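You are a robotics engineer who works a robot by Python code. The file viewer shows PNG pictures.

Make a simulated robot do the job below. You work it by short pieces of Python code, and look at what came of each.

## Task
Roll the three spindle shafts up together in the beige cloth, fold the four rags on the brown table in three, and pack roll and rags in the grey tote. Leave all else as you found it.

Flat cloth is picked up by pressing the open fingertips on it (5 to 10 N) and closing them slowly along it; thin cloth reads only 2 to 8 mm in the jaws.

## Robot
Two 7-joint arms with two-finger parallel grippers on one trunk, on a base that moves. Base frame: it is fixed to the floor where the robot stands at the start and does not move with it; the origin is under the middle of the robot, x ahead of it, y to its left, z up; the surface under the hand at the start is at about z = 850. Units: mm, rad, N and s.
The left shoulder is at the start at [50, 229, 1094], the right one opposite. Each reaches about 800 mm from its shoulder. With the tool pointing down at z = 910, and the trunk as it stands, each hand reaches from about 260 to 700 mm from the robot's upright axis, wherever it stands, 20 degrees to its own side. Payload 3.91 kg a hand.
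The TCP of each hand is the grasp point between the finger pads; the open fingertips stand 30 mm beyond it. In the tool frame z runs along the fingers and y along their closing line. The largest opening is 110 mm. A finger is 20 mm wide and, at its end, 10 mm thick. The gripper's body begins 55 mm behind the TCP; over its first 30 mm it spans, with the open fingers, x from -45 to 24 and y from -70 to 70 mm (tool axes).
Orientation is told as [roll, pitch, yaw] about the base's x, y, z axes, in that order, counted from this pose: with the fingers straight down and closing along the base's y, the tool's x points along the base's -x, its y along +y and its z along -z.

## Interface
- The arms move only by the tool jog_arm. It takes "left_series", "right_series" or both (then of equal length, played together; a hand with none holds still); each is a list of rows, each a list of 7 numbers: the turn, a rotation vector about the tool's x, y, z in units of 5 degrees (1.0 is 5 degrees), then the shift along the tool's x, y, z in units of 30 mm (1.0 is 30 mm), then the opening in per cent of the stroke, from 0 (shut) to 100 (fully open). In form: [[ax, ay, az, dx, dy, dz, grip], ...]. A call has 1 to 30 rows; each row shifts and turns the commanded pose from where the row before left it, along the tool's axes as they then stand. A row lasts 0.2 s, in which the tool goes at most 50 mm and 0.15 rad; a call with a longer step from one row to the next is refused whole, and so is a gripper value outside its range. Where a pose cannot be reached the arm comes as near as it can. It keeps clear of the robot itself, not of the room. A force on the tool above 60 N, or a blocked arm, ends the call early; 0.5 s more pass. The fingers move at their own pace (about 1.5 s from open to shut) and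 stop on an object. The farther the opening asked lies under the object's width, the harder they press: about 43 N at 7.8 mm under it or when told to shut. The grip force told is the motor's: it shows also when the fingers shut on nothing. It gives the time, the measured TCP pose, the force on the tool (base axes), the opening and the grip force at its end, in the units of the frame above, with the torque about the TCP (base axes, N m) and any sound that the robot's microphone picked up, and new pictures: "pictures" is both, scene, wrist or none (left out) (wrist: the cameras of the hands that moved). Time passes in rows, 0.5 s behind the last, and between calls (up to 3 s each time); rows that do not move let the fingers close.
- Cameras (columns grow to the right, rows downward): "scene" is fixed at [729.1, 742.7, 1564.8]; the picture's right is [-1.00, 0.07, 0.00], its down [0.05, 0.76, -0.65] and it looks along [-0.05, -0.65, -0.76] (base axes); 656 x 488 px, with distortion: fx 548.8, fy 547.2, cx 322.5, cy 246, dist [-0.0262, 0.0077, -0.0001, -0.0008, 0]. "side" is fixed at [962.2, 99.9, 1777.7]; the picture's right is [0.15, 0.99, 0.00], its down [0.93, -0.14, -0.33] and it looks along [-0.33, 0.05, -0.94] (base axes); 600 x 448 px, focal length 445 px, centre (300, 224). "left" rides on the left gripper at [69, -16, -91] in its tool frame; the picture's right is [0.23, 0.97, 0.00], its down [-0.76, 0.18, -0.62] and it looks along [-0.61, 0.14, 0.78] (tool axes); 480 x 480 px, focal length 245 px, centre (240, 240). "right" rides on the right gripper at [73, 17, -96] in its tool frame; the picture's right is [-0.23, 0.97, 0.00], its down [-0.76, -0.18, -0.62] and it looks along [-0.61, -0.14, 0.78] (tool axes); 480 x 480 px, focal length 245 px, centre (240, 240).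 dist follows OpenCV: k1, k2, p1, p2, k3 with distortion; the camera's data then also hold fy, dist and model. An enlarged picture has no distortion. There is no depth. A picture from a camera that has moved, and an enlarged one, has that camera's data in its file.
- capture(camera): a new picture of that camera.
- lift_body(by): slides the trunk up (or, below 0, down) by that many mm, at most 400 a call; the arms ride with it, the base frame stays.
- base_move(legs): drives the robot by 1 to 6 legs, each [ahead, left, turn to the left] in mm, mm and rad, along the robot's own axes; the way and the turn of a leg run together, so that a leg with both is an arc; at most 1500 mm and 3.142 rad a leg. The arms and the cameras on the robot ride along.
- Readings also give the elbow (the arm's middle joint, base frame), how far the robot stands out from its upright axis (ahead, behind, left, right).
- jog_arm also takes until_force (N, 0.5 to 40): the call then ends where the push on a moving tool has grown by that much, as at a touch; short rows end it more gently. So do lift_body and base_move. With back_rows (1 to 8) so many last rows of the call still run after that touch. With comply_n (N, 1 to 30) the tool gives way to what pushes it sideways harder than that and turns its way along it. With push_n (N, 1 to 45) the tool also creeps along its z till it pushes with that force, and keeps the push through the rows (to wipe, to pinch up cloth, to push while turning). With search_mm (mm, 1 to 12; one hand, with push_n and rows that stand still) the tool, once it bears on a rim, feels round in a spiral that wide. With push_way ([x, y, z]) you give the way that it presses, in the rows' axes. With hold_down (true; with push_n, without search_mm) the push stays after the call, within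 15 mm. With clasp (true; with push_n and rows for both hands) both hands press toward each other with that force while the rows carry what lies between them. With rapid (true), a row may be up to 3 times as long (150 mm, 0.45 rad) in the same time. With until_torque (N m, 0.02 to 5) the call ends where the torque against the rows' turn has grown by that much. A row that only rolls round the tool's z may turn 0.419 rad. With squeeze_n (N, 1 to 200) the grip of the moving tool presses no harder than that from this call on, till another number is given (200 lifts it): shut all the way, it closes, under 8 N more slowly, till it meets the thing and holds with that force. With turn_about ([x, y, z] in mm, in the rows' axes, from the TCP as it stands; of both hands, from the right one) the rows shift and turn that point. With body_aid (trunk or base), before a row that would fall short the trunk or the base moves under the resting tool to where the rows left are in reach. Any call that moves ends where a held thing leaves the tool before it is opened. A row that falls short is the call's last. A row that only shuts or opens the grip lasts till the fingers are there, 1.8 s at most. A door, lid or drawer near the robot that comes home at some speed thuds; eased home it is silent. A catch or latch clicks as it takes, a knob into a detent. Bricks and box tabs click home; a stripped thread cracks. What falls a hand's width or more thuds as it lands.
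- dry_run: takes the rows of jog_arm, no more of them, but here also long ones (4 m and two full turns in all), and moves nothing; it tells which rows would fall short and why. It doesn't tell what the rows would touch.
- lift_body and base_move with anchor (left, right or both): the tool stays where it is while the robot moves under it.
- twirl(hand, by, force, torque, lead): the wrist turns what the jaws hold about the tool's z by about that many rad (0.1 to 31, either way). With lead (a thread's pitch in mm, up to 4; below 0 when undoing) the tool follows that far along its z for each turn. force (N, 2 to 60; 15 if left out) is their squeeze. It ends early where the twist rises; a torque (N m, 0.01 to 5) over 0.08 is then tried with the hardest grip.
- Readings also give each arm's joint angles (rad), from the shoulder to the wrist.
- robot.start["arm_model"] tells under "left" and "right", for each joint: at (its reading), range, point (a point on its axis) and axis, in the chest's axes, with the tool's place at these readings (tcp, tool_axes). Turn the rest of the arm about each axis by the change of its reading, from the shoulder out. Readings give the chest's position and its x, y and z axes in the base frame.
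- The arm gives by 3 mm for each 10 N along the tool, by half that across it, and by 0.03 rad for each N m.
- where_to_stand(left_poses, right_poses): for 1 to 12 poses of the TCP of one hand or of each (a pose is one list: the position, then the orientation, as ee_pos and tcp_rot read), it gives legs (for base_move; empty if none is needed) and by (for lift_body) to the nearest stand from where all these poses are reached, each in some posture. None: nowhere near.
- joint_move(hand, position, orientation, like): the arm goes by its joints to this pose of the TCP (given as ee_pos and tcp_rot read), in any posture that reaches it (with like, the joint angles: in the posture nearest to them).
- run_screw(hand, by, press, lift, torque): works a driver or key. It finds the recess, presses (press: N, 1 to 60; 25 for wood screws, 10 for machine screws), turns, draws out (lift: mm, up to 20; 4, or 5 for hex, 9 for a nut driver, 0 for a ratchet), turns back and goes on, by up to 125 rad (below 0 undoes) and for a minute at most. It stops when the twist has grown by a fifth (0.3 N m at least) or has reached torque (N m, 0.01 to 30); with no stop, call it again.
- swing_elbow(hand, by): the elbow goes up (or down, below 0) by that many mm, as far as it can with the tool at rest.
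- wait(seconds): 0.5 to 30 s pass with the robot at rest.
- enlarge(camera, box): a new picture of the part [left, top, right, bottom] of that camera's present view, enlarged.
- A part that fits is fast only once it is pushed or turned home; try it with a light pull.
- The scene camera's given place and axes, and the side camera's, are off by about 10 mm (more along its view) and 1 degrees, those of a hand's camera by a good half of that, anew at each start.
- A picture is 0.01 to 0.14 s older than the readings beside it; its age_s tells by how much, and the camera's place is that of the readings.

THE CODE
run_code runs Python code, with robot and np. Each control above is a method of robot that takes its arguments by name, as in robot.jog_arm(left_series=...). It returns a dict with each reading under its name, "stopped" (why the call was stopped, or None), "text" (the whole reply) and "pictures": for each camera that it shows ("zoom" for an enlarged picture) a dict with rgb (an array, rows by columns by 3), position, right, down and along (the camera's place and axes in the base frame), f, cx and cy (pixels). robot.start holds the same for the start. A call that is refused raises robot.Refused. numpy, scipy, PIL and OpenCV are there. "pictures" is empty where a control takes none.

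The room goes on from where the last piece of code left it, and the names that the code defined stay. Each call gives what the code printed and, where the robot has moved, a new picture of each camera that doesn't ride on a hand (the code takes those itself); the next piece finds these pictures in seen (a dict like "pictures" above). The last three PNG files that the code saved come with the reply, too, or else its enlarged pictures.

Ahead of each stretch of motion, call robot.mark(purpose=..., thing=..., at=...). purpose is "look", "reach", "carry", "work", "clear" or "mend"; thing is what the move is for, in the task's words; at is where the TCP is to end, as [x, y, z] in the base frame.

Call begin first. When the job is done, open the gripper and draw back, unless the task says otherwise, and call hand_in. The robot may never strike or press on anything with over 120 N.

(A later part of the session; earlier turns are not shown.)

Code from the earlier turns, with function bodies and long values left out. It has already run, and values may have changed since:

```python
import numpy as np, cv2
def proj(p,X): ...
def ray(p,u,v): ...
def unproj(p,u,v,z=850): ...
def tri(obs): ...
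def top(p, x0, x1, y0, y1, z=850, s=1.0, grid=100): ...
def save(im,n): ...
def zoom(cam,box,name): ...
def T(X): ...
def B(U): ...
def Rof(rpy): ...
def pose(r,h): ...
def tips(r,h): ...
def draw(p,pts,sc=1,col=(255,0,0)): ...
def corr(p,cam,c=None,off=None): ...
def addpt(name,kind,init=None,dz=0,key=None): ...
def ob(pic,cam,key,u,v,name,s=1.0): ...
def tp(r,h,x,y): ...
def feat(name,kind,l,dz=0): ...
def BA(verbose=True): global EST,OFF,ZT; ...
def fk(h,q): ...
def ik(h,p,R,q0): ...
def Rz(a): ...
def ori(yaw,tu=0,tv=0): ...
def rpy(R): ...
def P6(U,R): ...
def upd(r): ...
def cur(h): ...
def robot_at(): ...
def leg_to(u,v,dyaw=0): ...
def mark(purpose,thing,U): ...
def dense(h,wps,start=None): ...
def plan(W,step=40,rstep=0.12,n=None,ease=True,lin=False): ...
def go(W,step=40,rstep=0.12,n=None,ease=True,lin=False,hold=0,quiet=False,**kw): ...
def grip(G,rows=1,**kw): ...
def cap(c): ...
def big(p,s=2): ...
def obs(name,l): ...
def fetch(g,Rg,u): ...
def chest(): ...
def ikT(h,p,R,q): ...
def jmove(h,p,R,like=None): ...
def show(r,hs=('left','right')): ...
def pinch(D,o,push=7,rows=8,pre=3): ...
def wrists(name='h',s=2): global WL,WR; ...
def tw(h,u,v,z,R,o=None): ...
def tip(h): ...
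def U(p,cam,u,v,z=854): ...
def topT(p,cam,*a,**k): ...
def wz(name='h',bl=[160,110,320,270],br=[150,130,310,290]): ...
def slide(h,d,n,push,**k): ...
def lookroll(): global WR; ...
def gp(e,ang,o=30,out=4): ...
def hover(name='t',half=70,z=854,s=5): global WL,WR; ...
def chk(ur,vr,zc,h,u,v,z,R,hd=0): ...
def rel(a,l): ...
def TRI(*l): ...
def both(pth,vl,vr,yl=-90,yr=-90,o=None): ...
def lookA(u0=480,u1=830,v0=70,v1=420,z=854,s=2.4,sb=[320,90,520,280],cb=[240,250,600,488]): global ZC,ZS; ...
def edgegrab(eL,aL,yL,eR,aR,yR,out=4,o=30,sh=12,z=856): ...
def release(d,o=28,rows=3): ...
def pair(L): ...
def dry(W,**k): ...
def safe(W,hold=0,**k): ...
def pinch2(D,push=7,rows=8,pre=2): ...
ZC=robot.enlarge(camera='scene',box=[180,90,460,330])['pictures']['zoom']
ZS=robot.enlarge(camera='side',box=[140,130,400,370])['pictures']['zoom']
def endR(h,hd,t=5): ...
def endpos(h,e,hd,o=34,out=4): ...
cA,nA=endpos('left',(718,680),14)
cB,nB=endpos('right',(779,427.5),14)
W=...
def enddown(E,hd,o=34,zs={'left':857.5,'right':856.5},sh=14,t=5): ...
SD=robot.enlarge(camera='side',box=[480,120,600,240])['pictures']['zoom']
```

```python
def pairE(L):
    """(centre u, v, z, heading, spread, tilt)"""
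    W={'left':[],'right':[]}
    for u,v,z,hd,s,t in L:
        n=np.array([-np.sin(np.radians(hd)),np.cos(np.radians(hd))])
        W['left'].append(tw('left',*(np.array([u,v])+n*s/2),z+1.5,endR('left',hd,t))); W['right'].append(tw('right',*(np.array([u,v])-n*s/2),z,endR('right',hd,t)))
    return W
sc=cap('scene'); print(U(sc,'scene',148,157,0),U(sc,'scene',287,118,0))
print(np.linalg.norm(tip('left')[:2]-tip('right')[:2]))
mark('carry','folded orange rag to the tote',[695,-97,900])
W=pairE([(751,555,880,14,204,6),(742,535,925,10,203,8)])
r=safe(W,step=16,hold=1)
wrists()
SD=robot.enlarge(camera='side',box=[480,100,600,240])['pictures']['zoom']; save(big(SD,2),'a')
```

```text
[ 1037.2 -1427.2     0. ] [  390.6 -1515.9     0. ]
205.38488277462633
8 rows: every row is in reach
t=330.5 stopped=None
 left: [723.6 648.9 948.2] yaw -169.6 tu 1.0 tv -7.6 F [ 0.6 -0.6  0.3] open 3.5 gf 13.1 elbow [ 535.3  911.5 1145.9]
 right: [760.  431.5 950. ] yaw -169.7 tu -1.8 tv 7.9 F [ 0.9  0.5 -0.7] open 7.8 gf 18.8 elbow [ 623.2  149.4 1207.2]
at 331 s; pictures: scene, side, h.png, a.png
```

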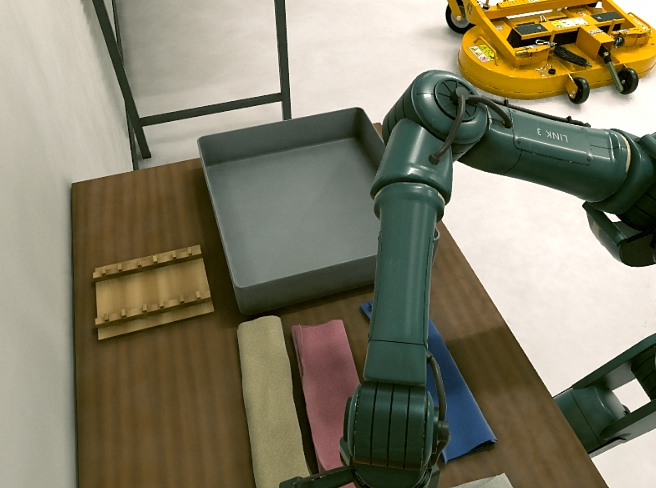

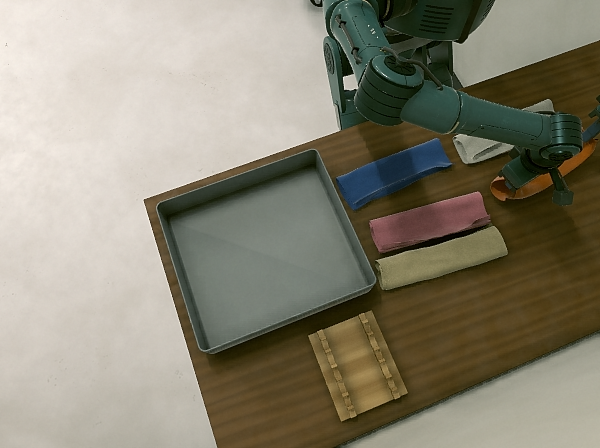

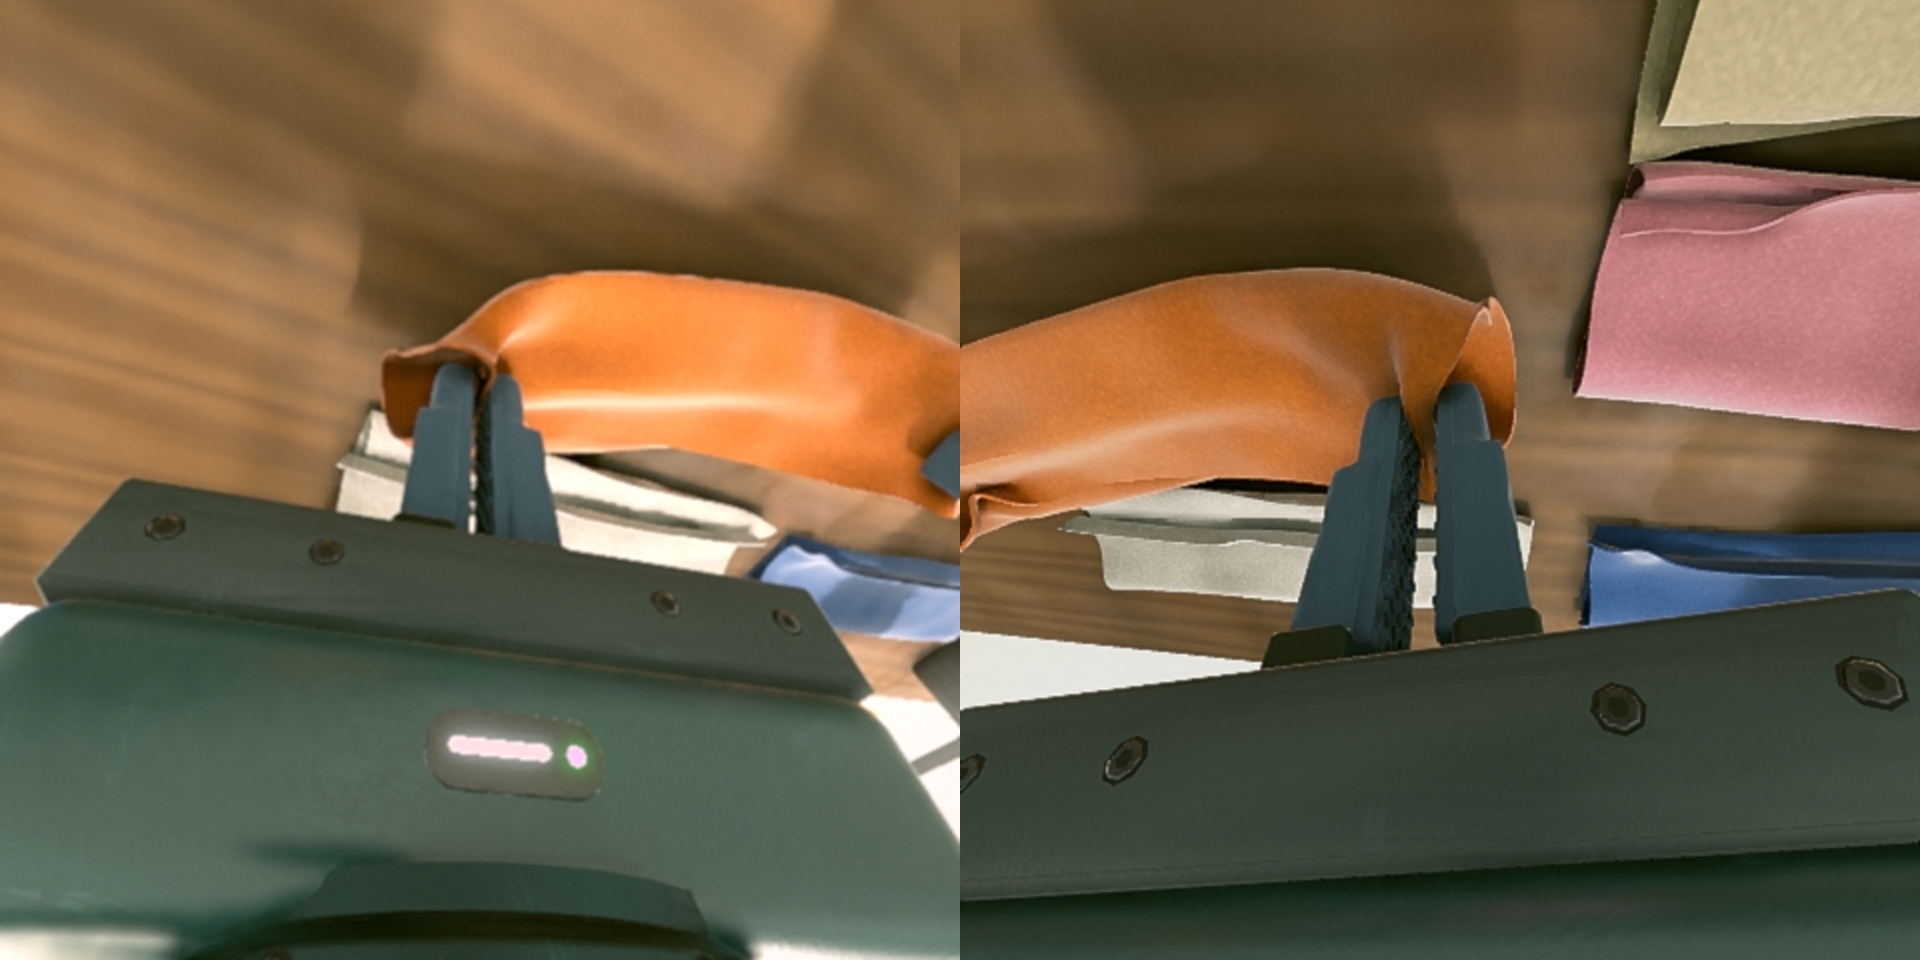

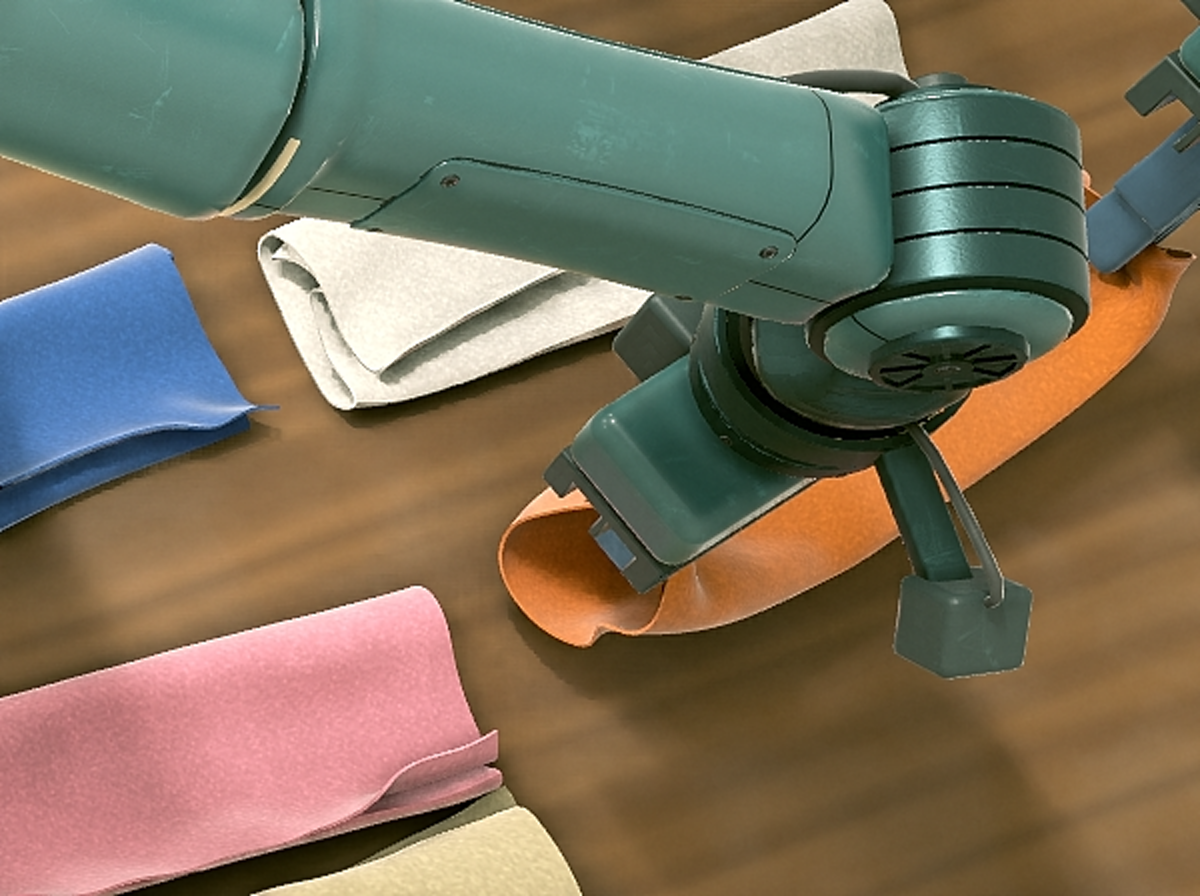

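```python
W=pairE([(725,470,985,5,204,8),(700,380,1012,0,204,8),(697,290,1015,0,204,8)])
r=safe(W,step=30)
r=upd(robot.base_move(legs=[leg_to(290,58,0)])); show(r); print(robot_at(),tip('left'),tip('right'))
wrists()
SD=robot.enlarge(camera='scene',box=[180,60,480,330])['pictures']['zoom']; save(big(SD,2),'a')
```

```text
13 rows: every row is in reach
t=333.6 stopped=None
 left: [ 695.3  407.4 1041. ] yaw -179.9 tu -0.1 tv -8.3 F [ 0.6 -0.6  0.7] open 3.5 gf 13.1 elbow [ 622.7  725.8 1215. ]
 right: [ 696.7  183.9 1044.1] yaw 180.0 tu 0.3 tv 8.1 F [ 0.7  0.4 -0.6] open 7.8 gf 18.5 elbow [ 471.6  -41.9 1207.9] 
t=337.7 stopped=None
 left: [ 696.    21.3 1041.1] yaw -179.9 tu -0.1 tv -8.3 F [ 0.6 -1.   0.5] open 3.5 gf 13.0 elbow [ 623.2  339.6 1215.2]
 right: [ 697.6 -202.7 1044.3] yaw 180.0 tu 0.3 tv 8.0 F [ 0.5  0.8 -0.2] open 7.8 gf 18.6 elbow [ 473.1 -429.5 1208.1] 
(array([287.6,  59.8]), np.float64(0.3645081855743457)) [ 697.     6.  1016.4] [ 697.8 -198.5 1014.6]
at 338 s; pictures: scene, side, h.png, a.png
```

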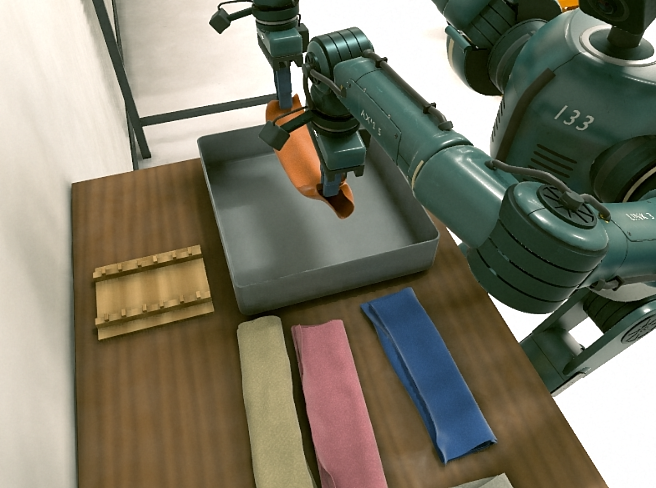

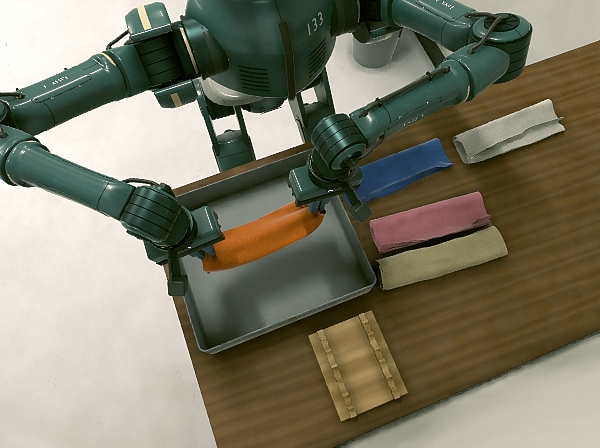

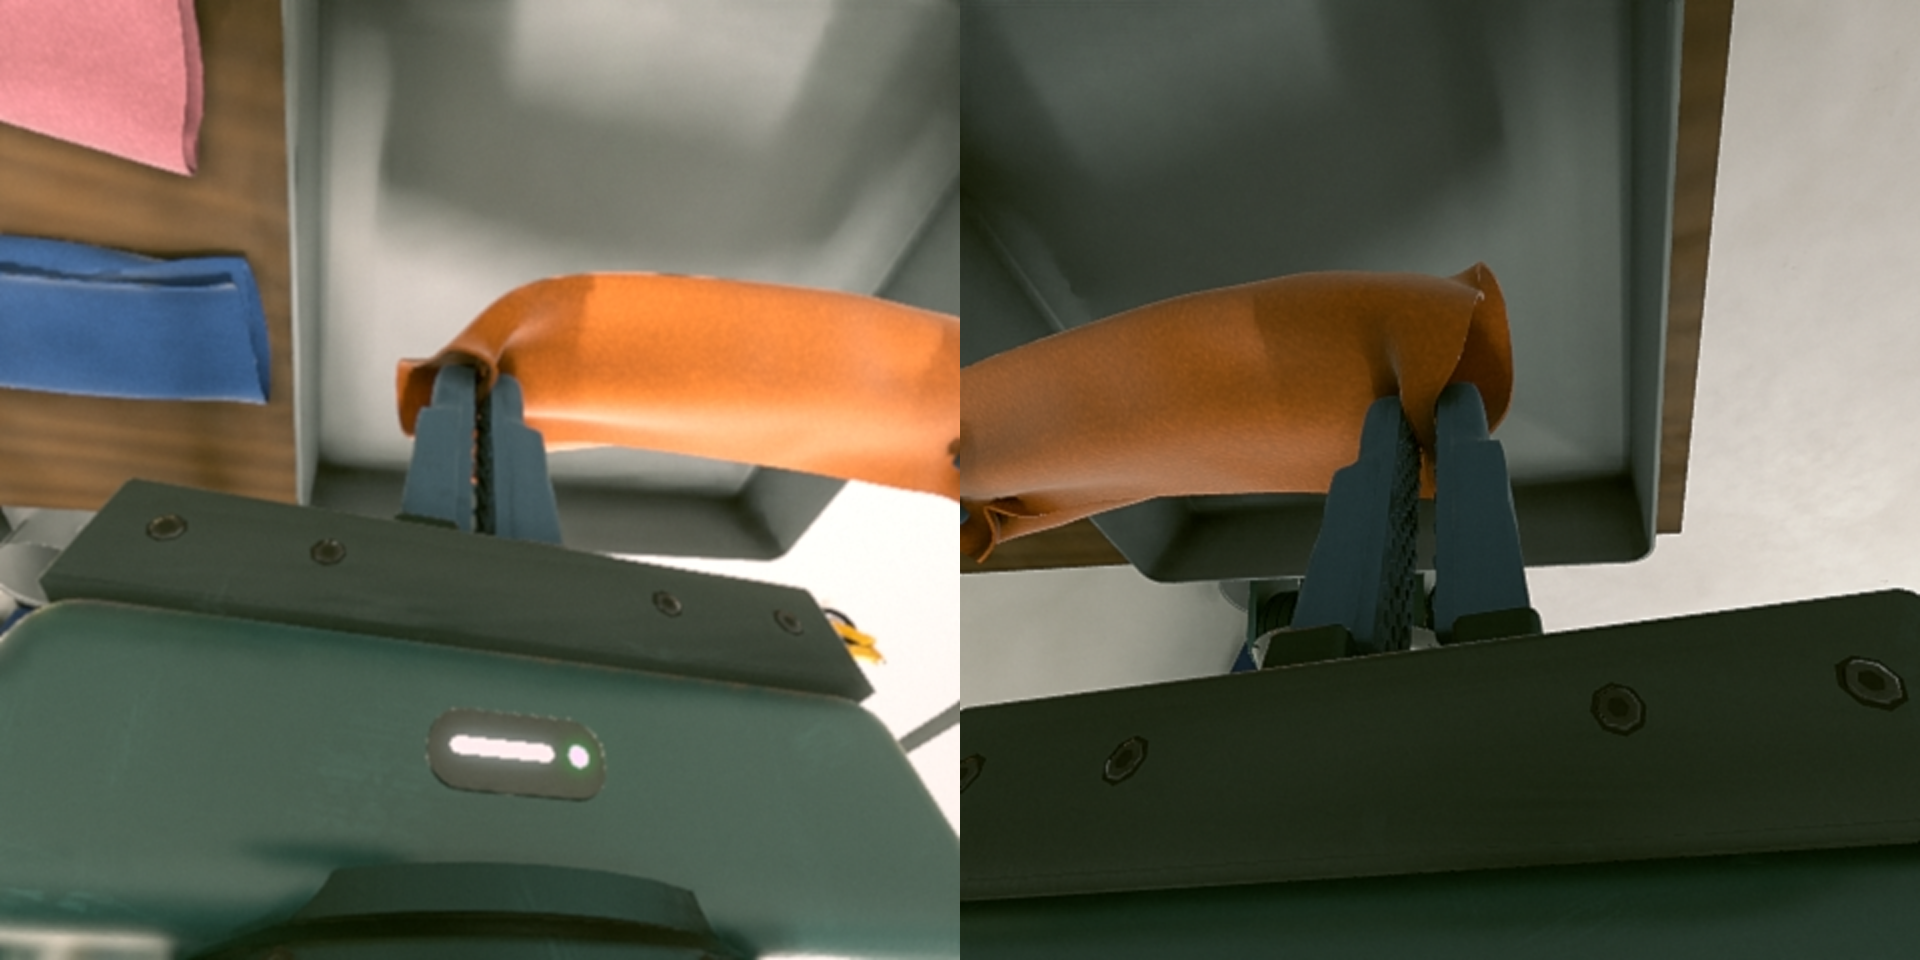

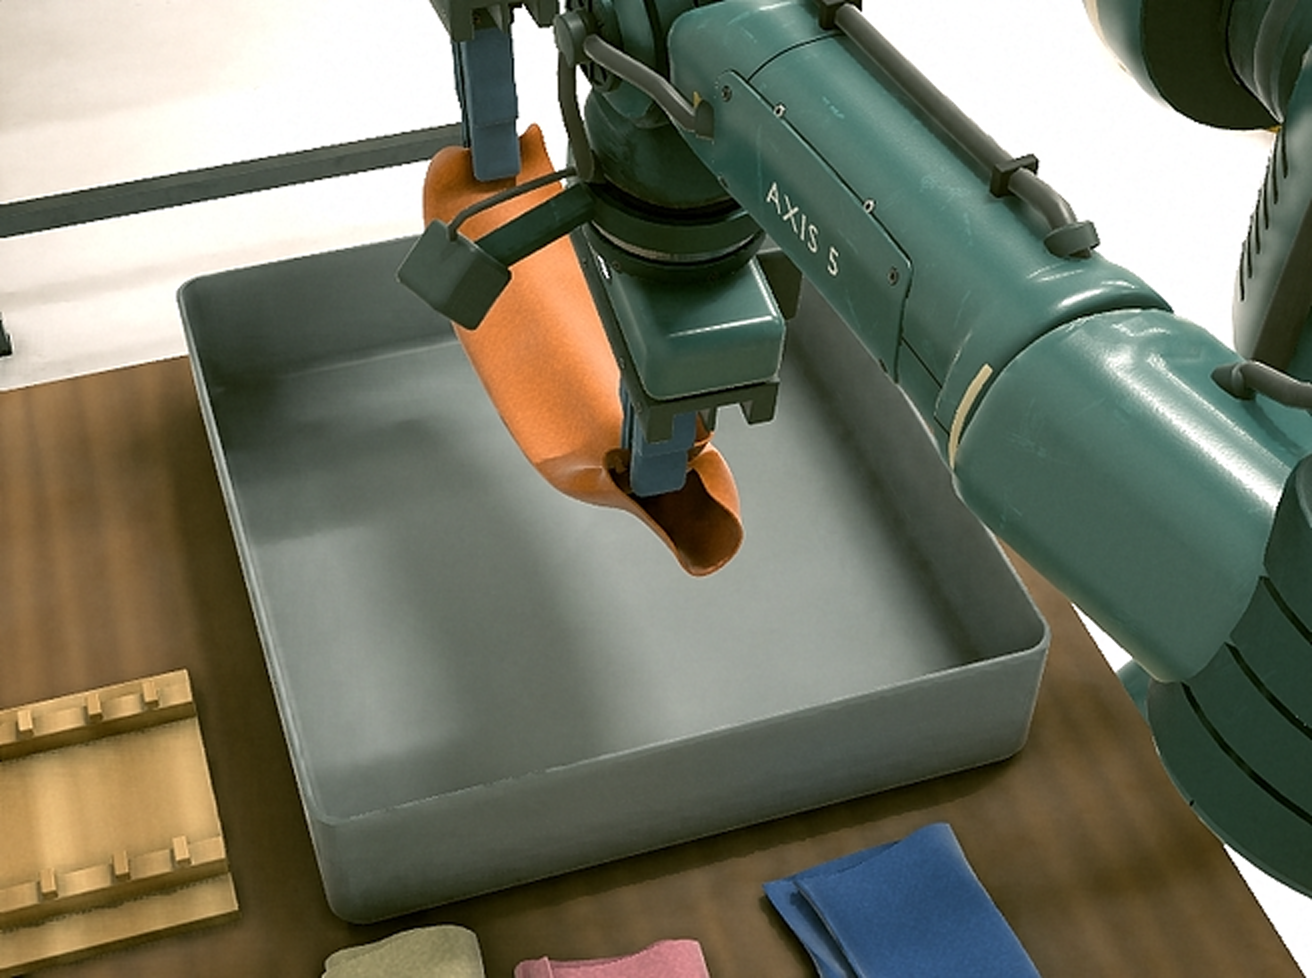

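```python
W=pairE([(684,-97,945,0,204,6),(684,-97,908,0,204,5),(694,-97,882,0,204,4),(699,-97,868,0,204,4)])
r=safe(W,step=18,hold=1)
print(tip('left'),tip('right'))
wrists()
SD=robot.enlarge(camera='scene',box=[180,80,480,330])['pictures']['zoom']; save(big(SD,2),'a')
```

```text
12 rows: every row is in reach
t=340.5 stopped=None
 left: [697.7  17.4 895.4] yaw -179.8 tu 0.1 tv -4.0 F [ 0.  -0.3  3. ] open 3.5 gf 12.4 elbow [ 643.8  318.3 1154. ]
 right: [ 698.6 -201.8  897.2] yaw -179.9 tu 0.3 tv 4.0 F [ 0.3  0.4 -0.5] open 7.8 gf 18.4 elbow [ 500.4 -429.7 1160.9] 
[698.8   4.3 870.5] [ 698.8 -199.7  867.3]
at 341 s; pictures: scene, side, h.png, a.png
```

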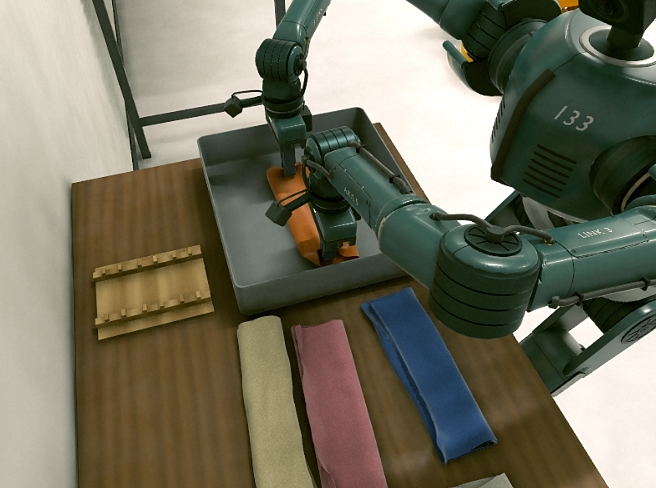

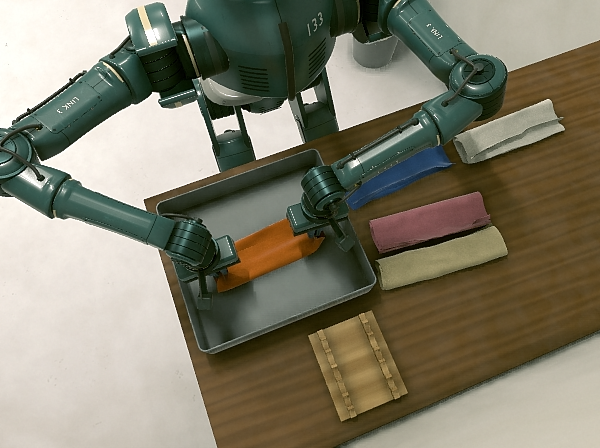

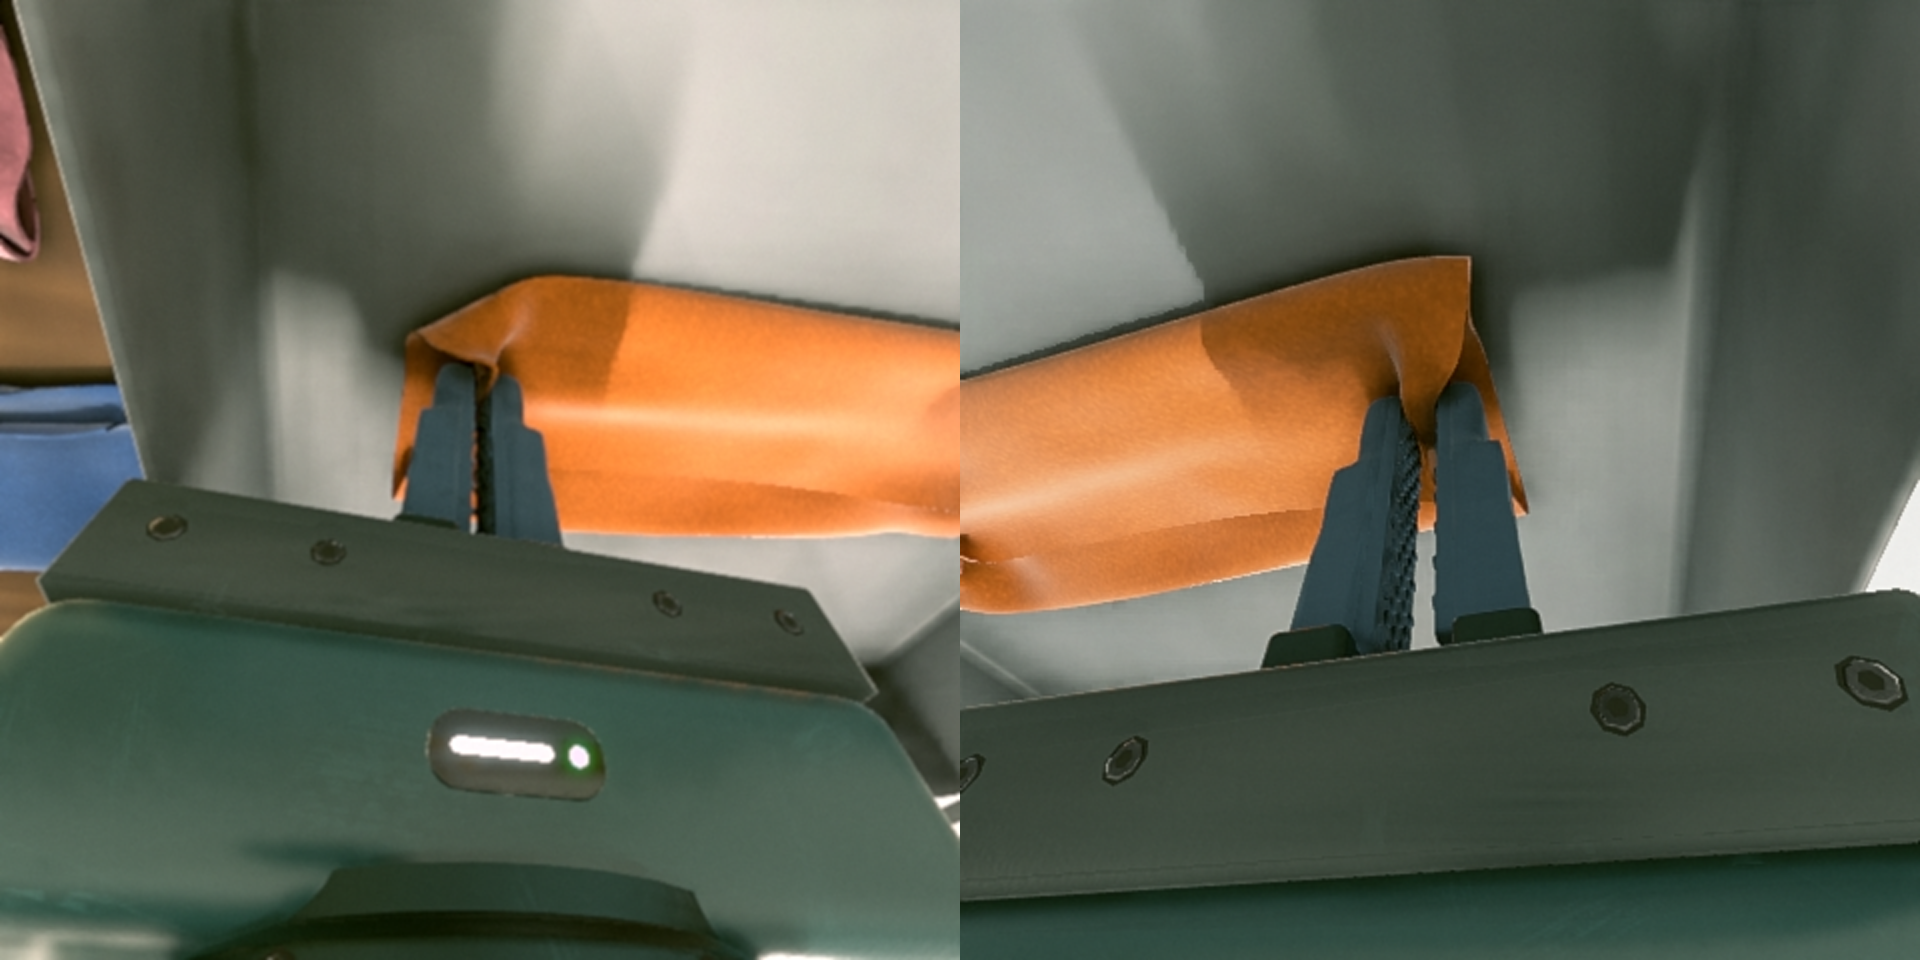

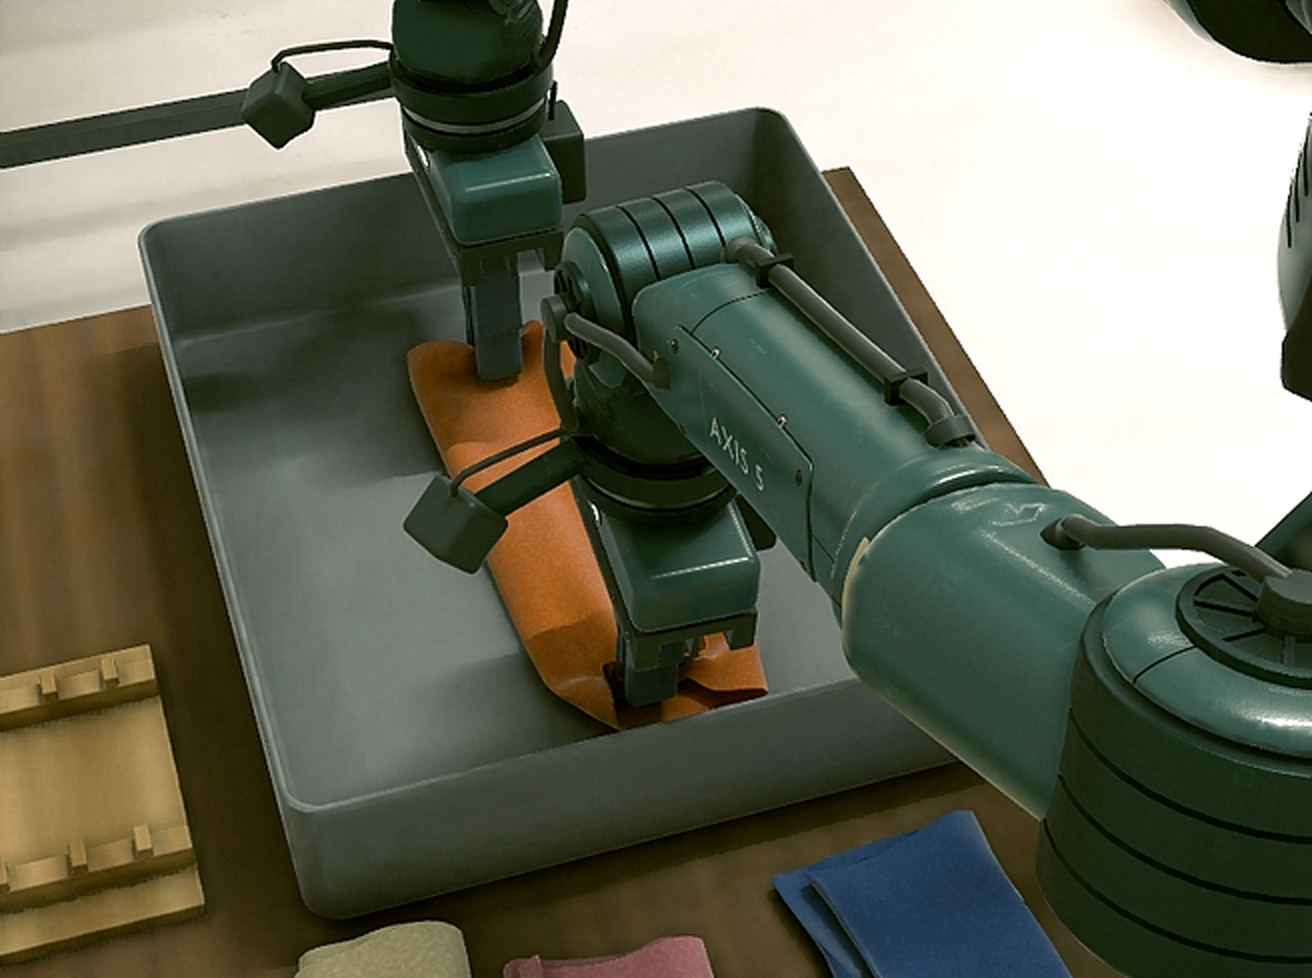

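```python
mark('clear','orange rag: let go in the tote',[699,-97,900])
tl,tr=tip('left'),tip('right')
W={'left':[tw('left',tl[0],tl[1]+9,872,endR('left',0,1),26)],'right':[tw('right',tr[0],tr[1]-8,868,endR('right',0,1),26)]}
r=go(W,n=3,ease=False,hold=1)
hover('h',z=864,half=80,s=4); wrists('w')
SD=robot.enlarge(camera='scene',box=[180,80,480,330])['pictures']['zoom']; save(big(SD,2),'a')
```

```text
t=341.6 stopped=None
 left: [698.6  25.3 896.3] yaw 179.9 tu -0.2 tv -0.8 F [ 0.3 -0.2  0.1] open 26.2 gf 0.1 elbow [ 644.1  314.2 1156.9]
 right: [ 699.1 -207.9  898.2] yaw -179.9 tu -0.1 tv 1.3 F [ 0.3  0.1 -0.5] open 25.9 gf 0.1 elbow [ 503.3 -427.3 1164. ] 
left tip [699.5  13.9 871.3]
right tip [ 699.  -207.2  868.2]
at 342 s; pictures: scene, side, h.png, w.png, a.png
```

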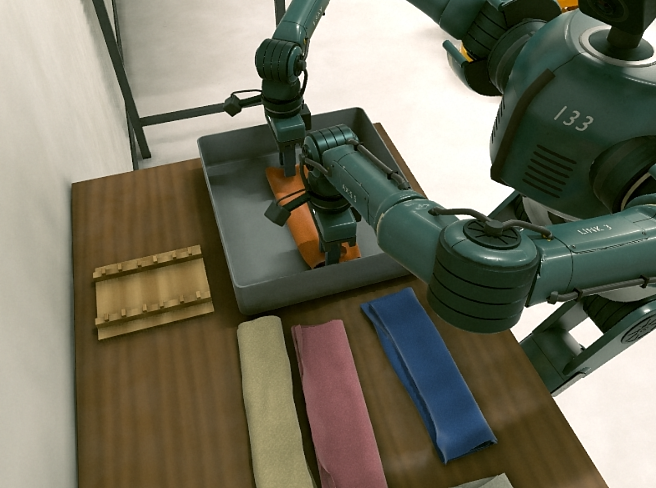

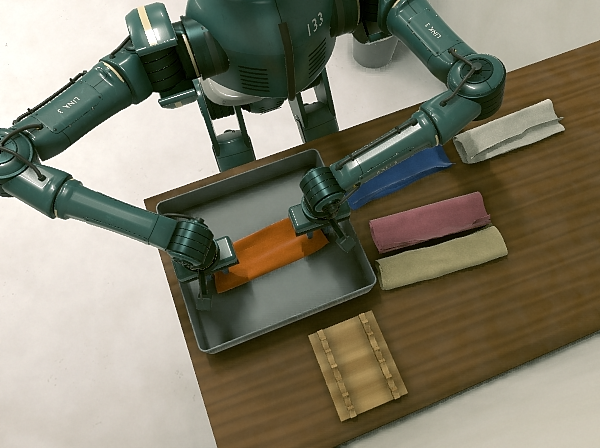

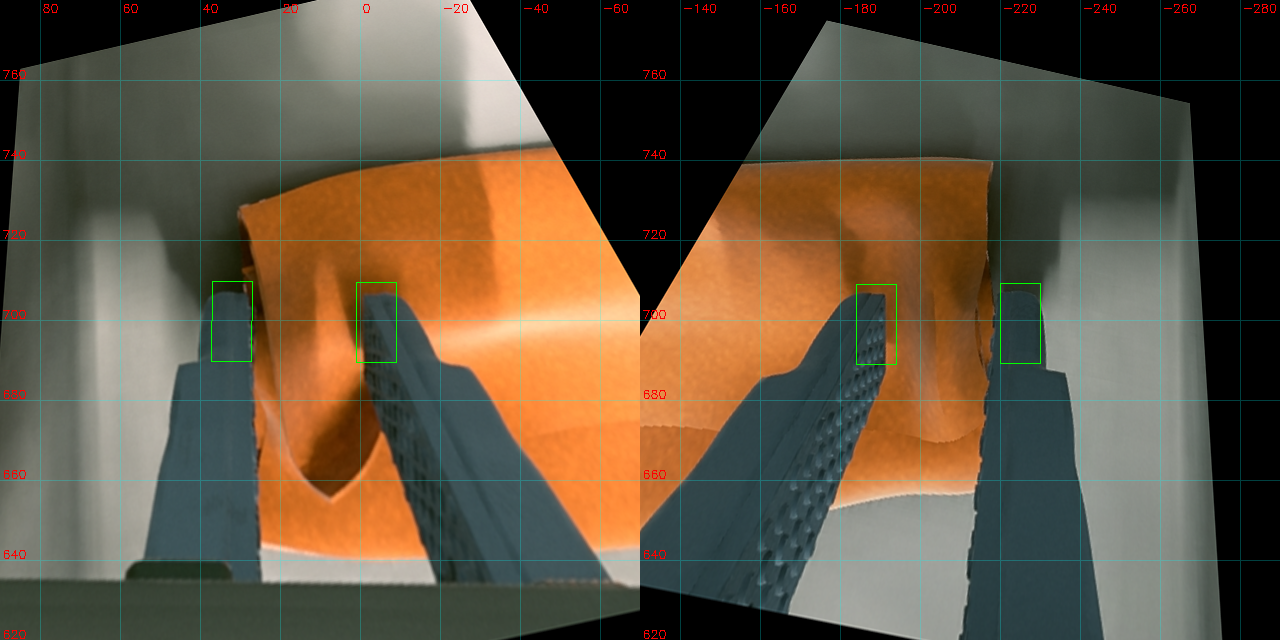

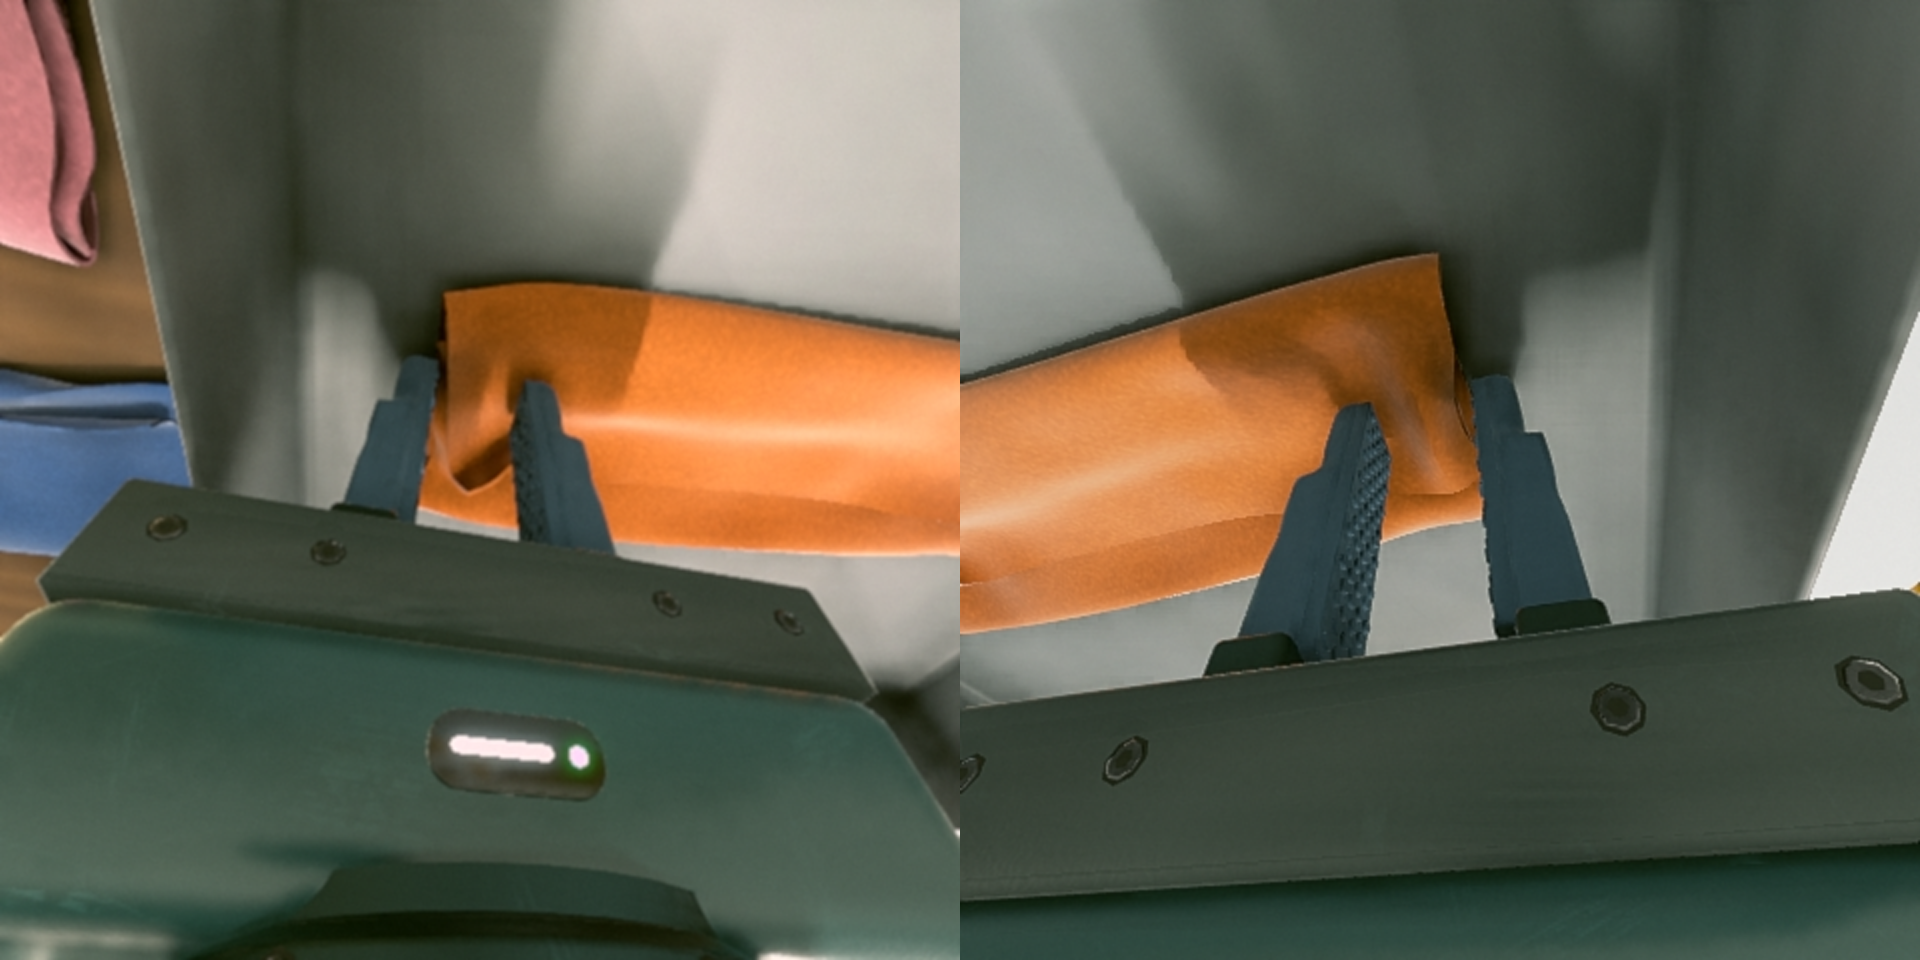

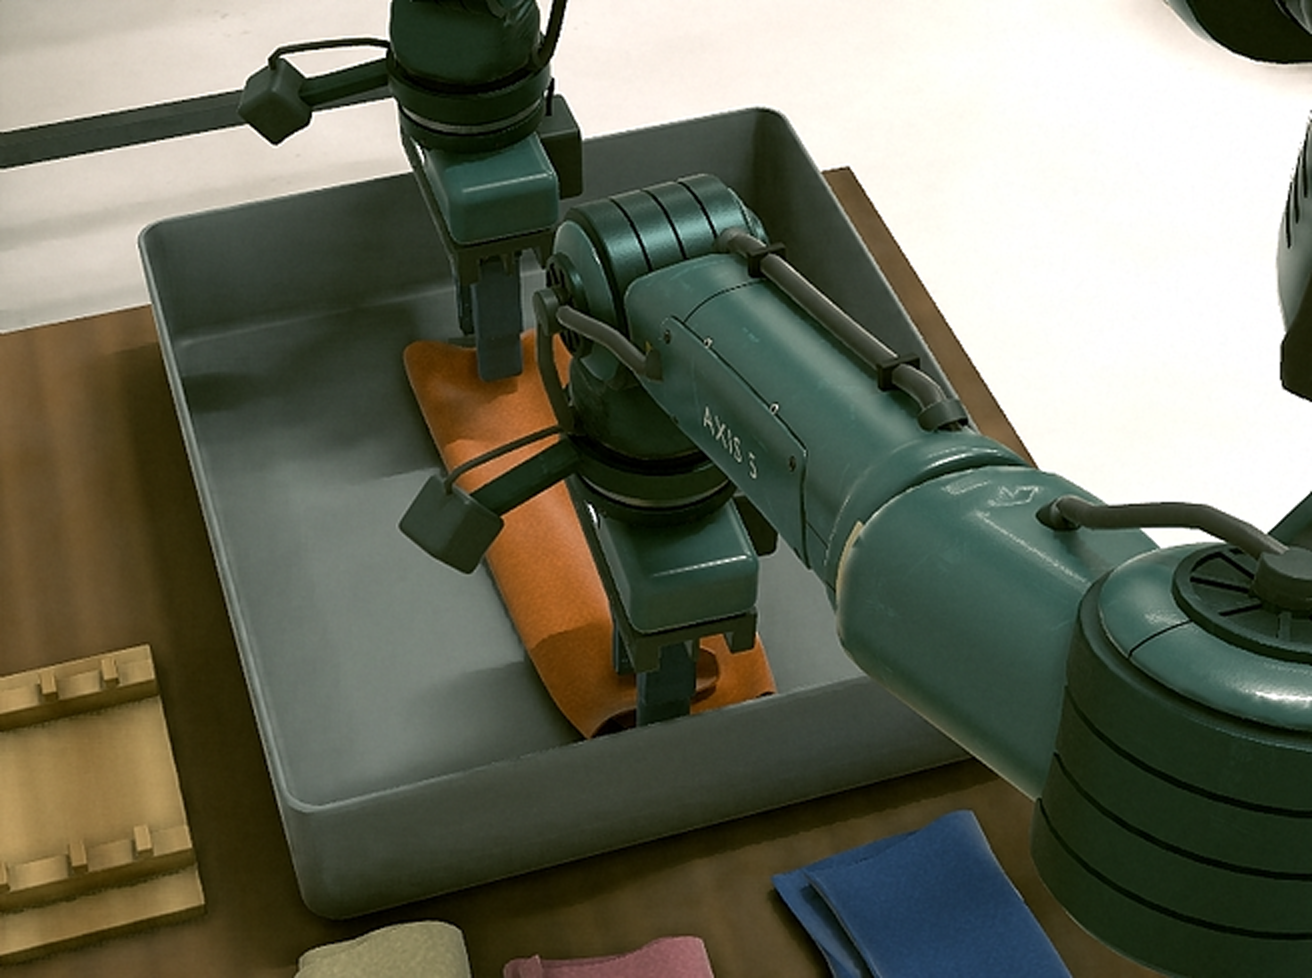

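```python
W={'left':[tw('left',697,33,871.5,endR('left',0,0),24),tw('left',697,33,905,endR('left',0,0),26),tw('left',680,36,965,endR('left',0,3),32),tw('left',640,80,975,endR('left',0,5),34)],
   'right':[tw('right',699,-224,867.5,endR('right',0,0),24),tw('right',699,-224,902,endR('right',0,0),26),tw('right',682,-215,965,endR('right',0,3),32),tw('right',640,-150,975,endR('right',0,5),34)]}
# the stroke first, straight, then the flowing way out
W1={h:w[:1] for h,w in W.items()}; go(W1,n=3,ease=False,quiet=True)
r=safe({h:w[1:] for h,w in W.items()},step=32)
ZC=robot.enlarge(camera='scene',box=[180,90,460,330])['pictures']['zoom']; ZS=robot.enlarge(camera='side',box=[140,130,400,370])['pictures']['zoom']
save(big(ZC,2),'a'); wrists('w')
ZW=robot.enlarge(camera='side',box=[440,80,580,180])['pictures']['zoom']; save(topT(ZW,'side',540,720,370,700,z=858,s=4,grid=20),'t')
```

```text
8 rows: every row is in reach
t=345.1 stopped=None
 left: [638.1  93.5 999.6] yaw -179.8 tu 0.2 tv -4.9 F [ 0.5 -0.6  0.3] open 34.0 gf 0.1 elbow [ 604.2  407.8 1208. ]
 right: [ 640.2 -151.5 1005. ] yaw 179.8 tu 0.0 tv 4.7 F [ 0.5  0.2 -0.7] open 32.4 gf 0.1 elbow [ 485.5 -424.1 1206.1]
at 345 s; pictures: scene, side, a.png, w.png, t.png
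```

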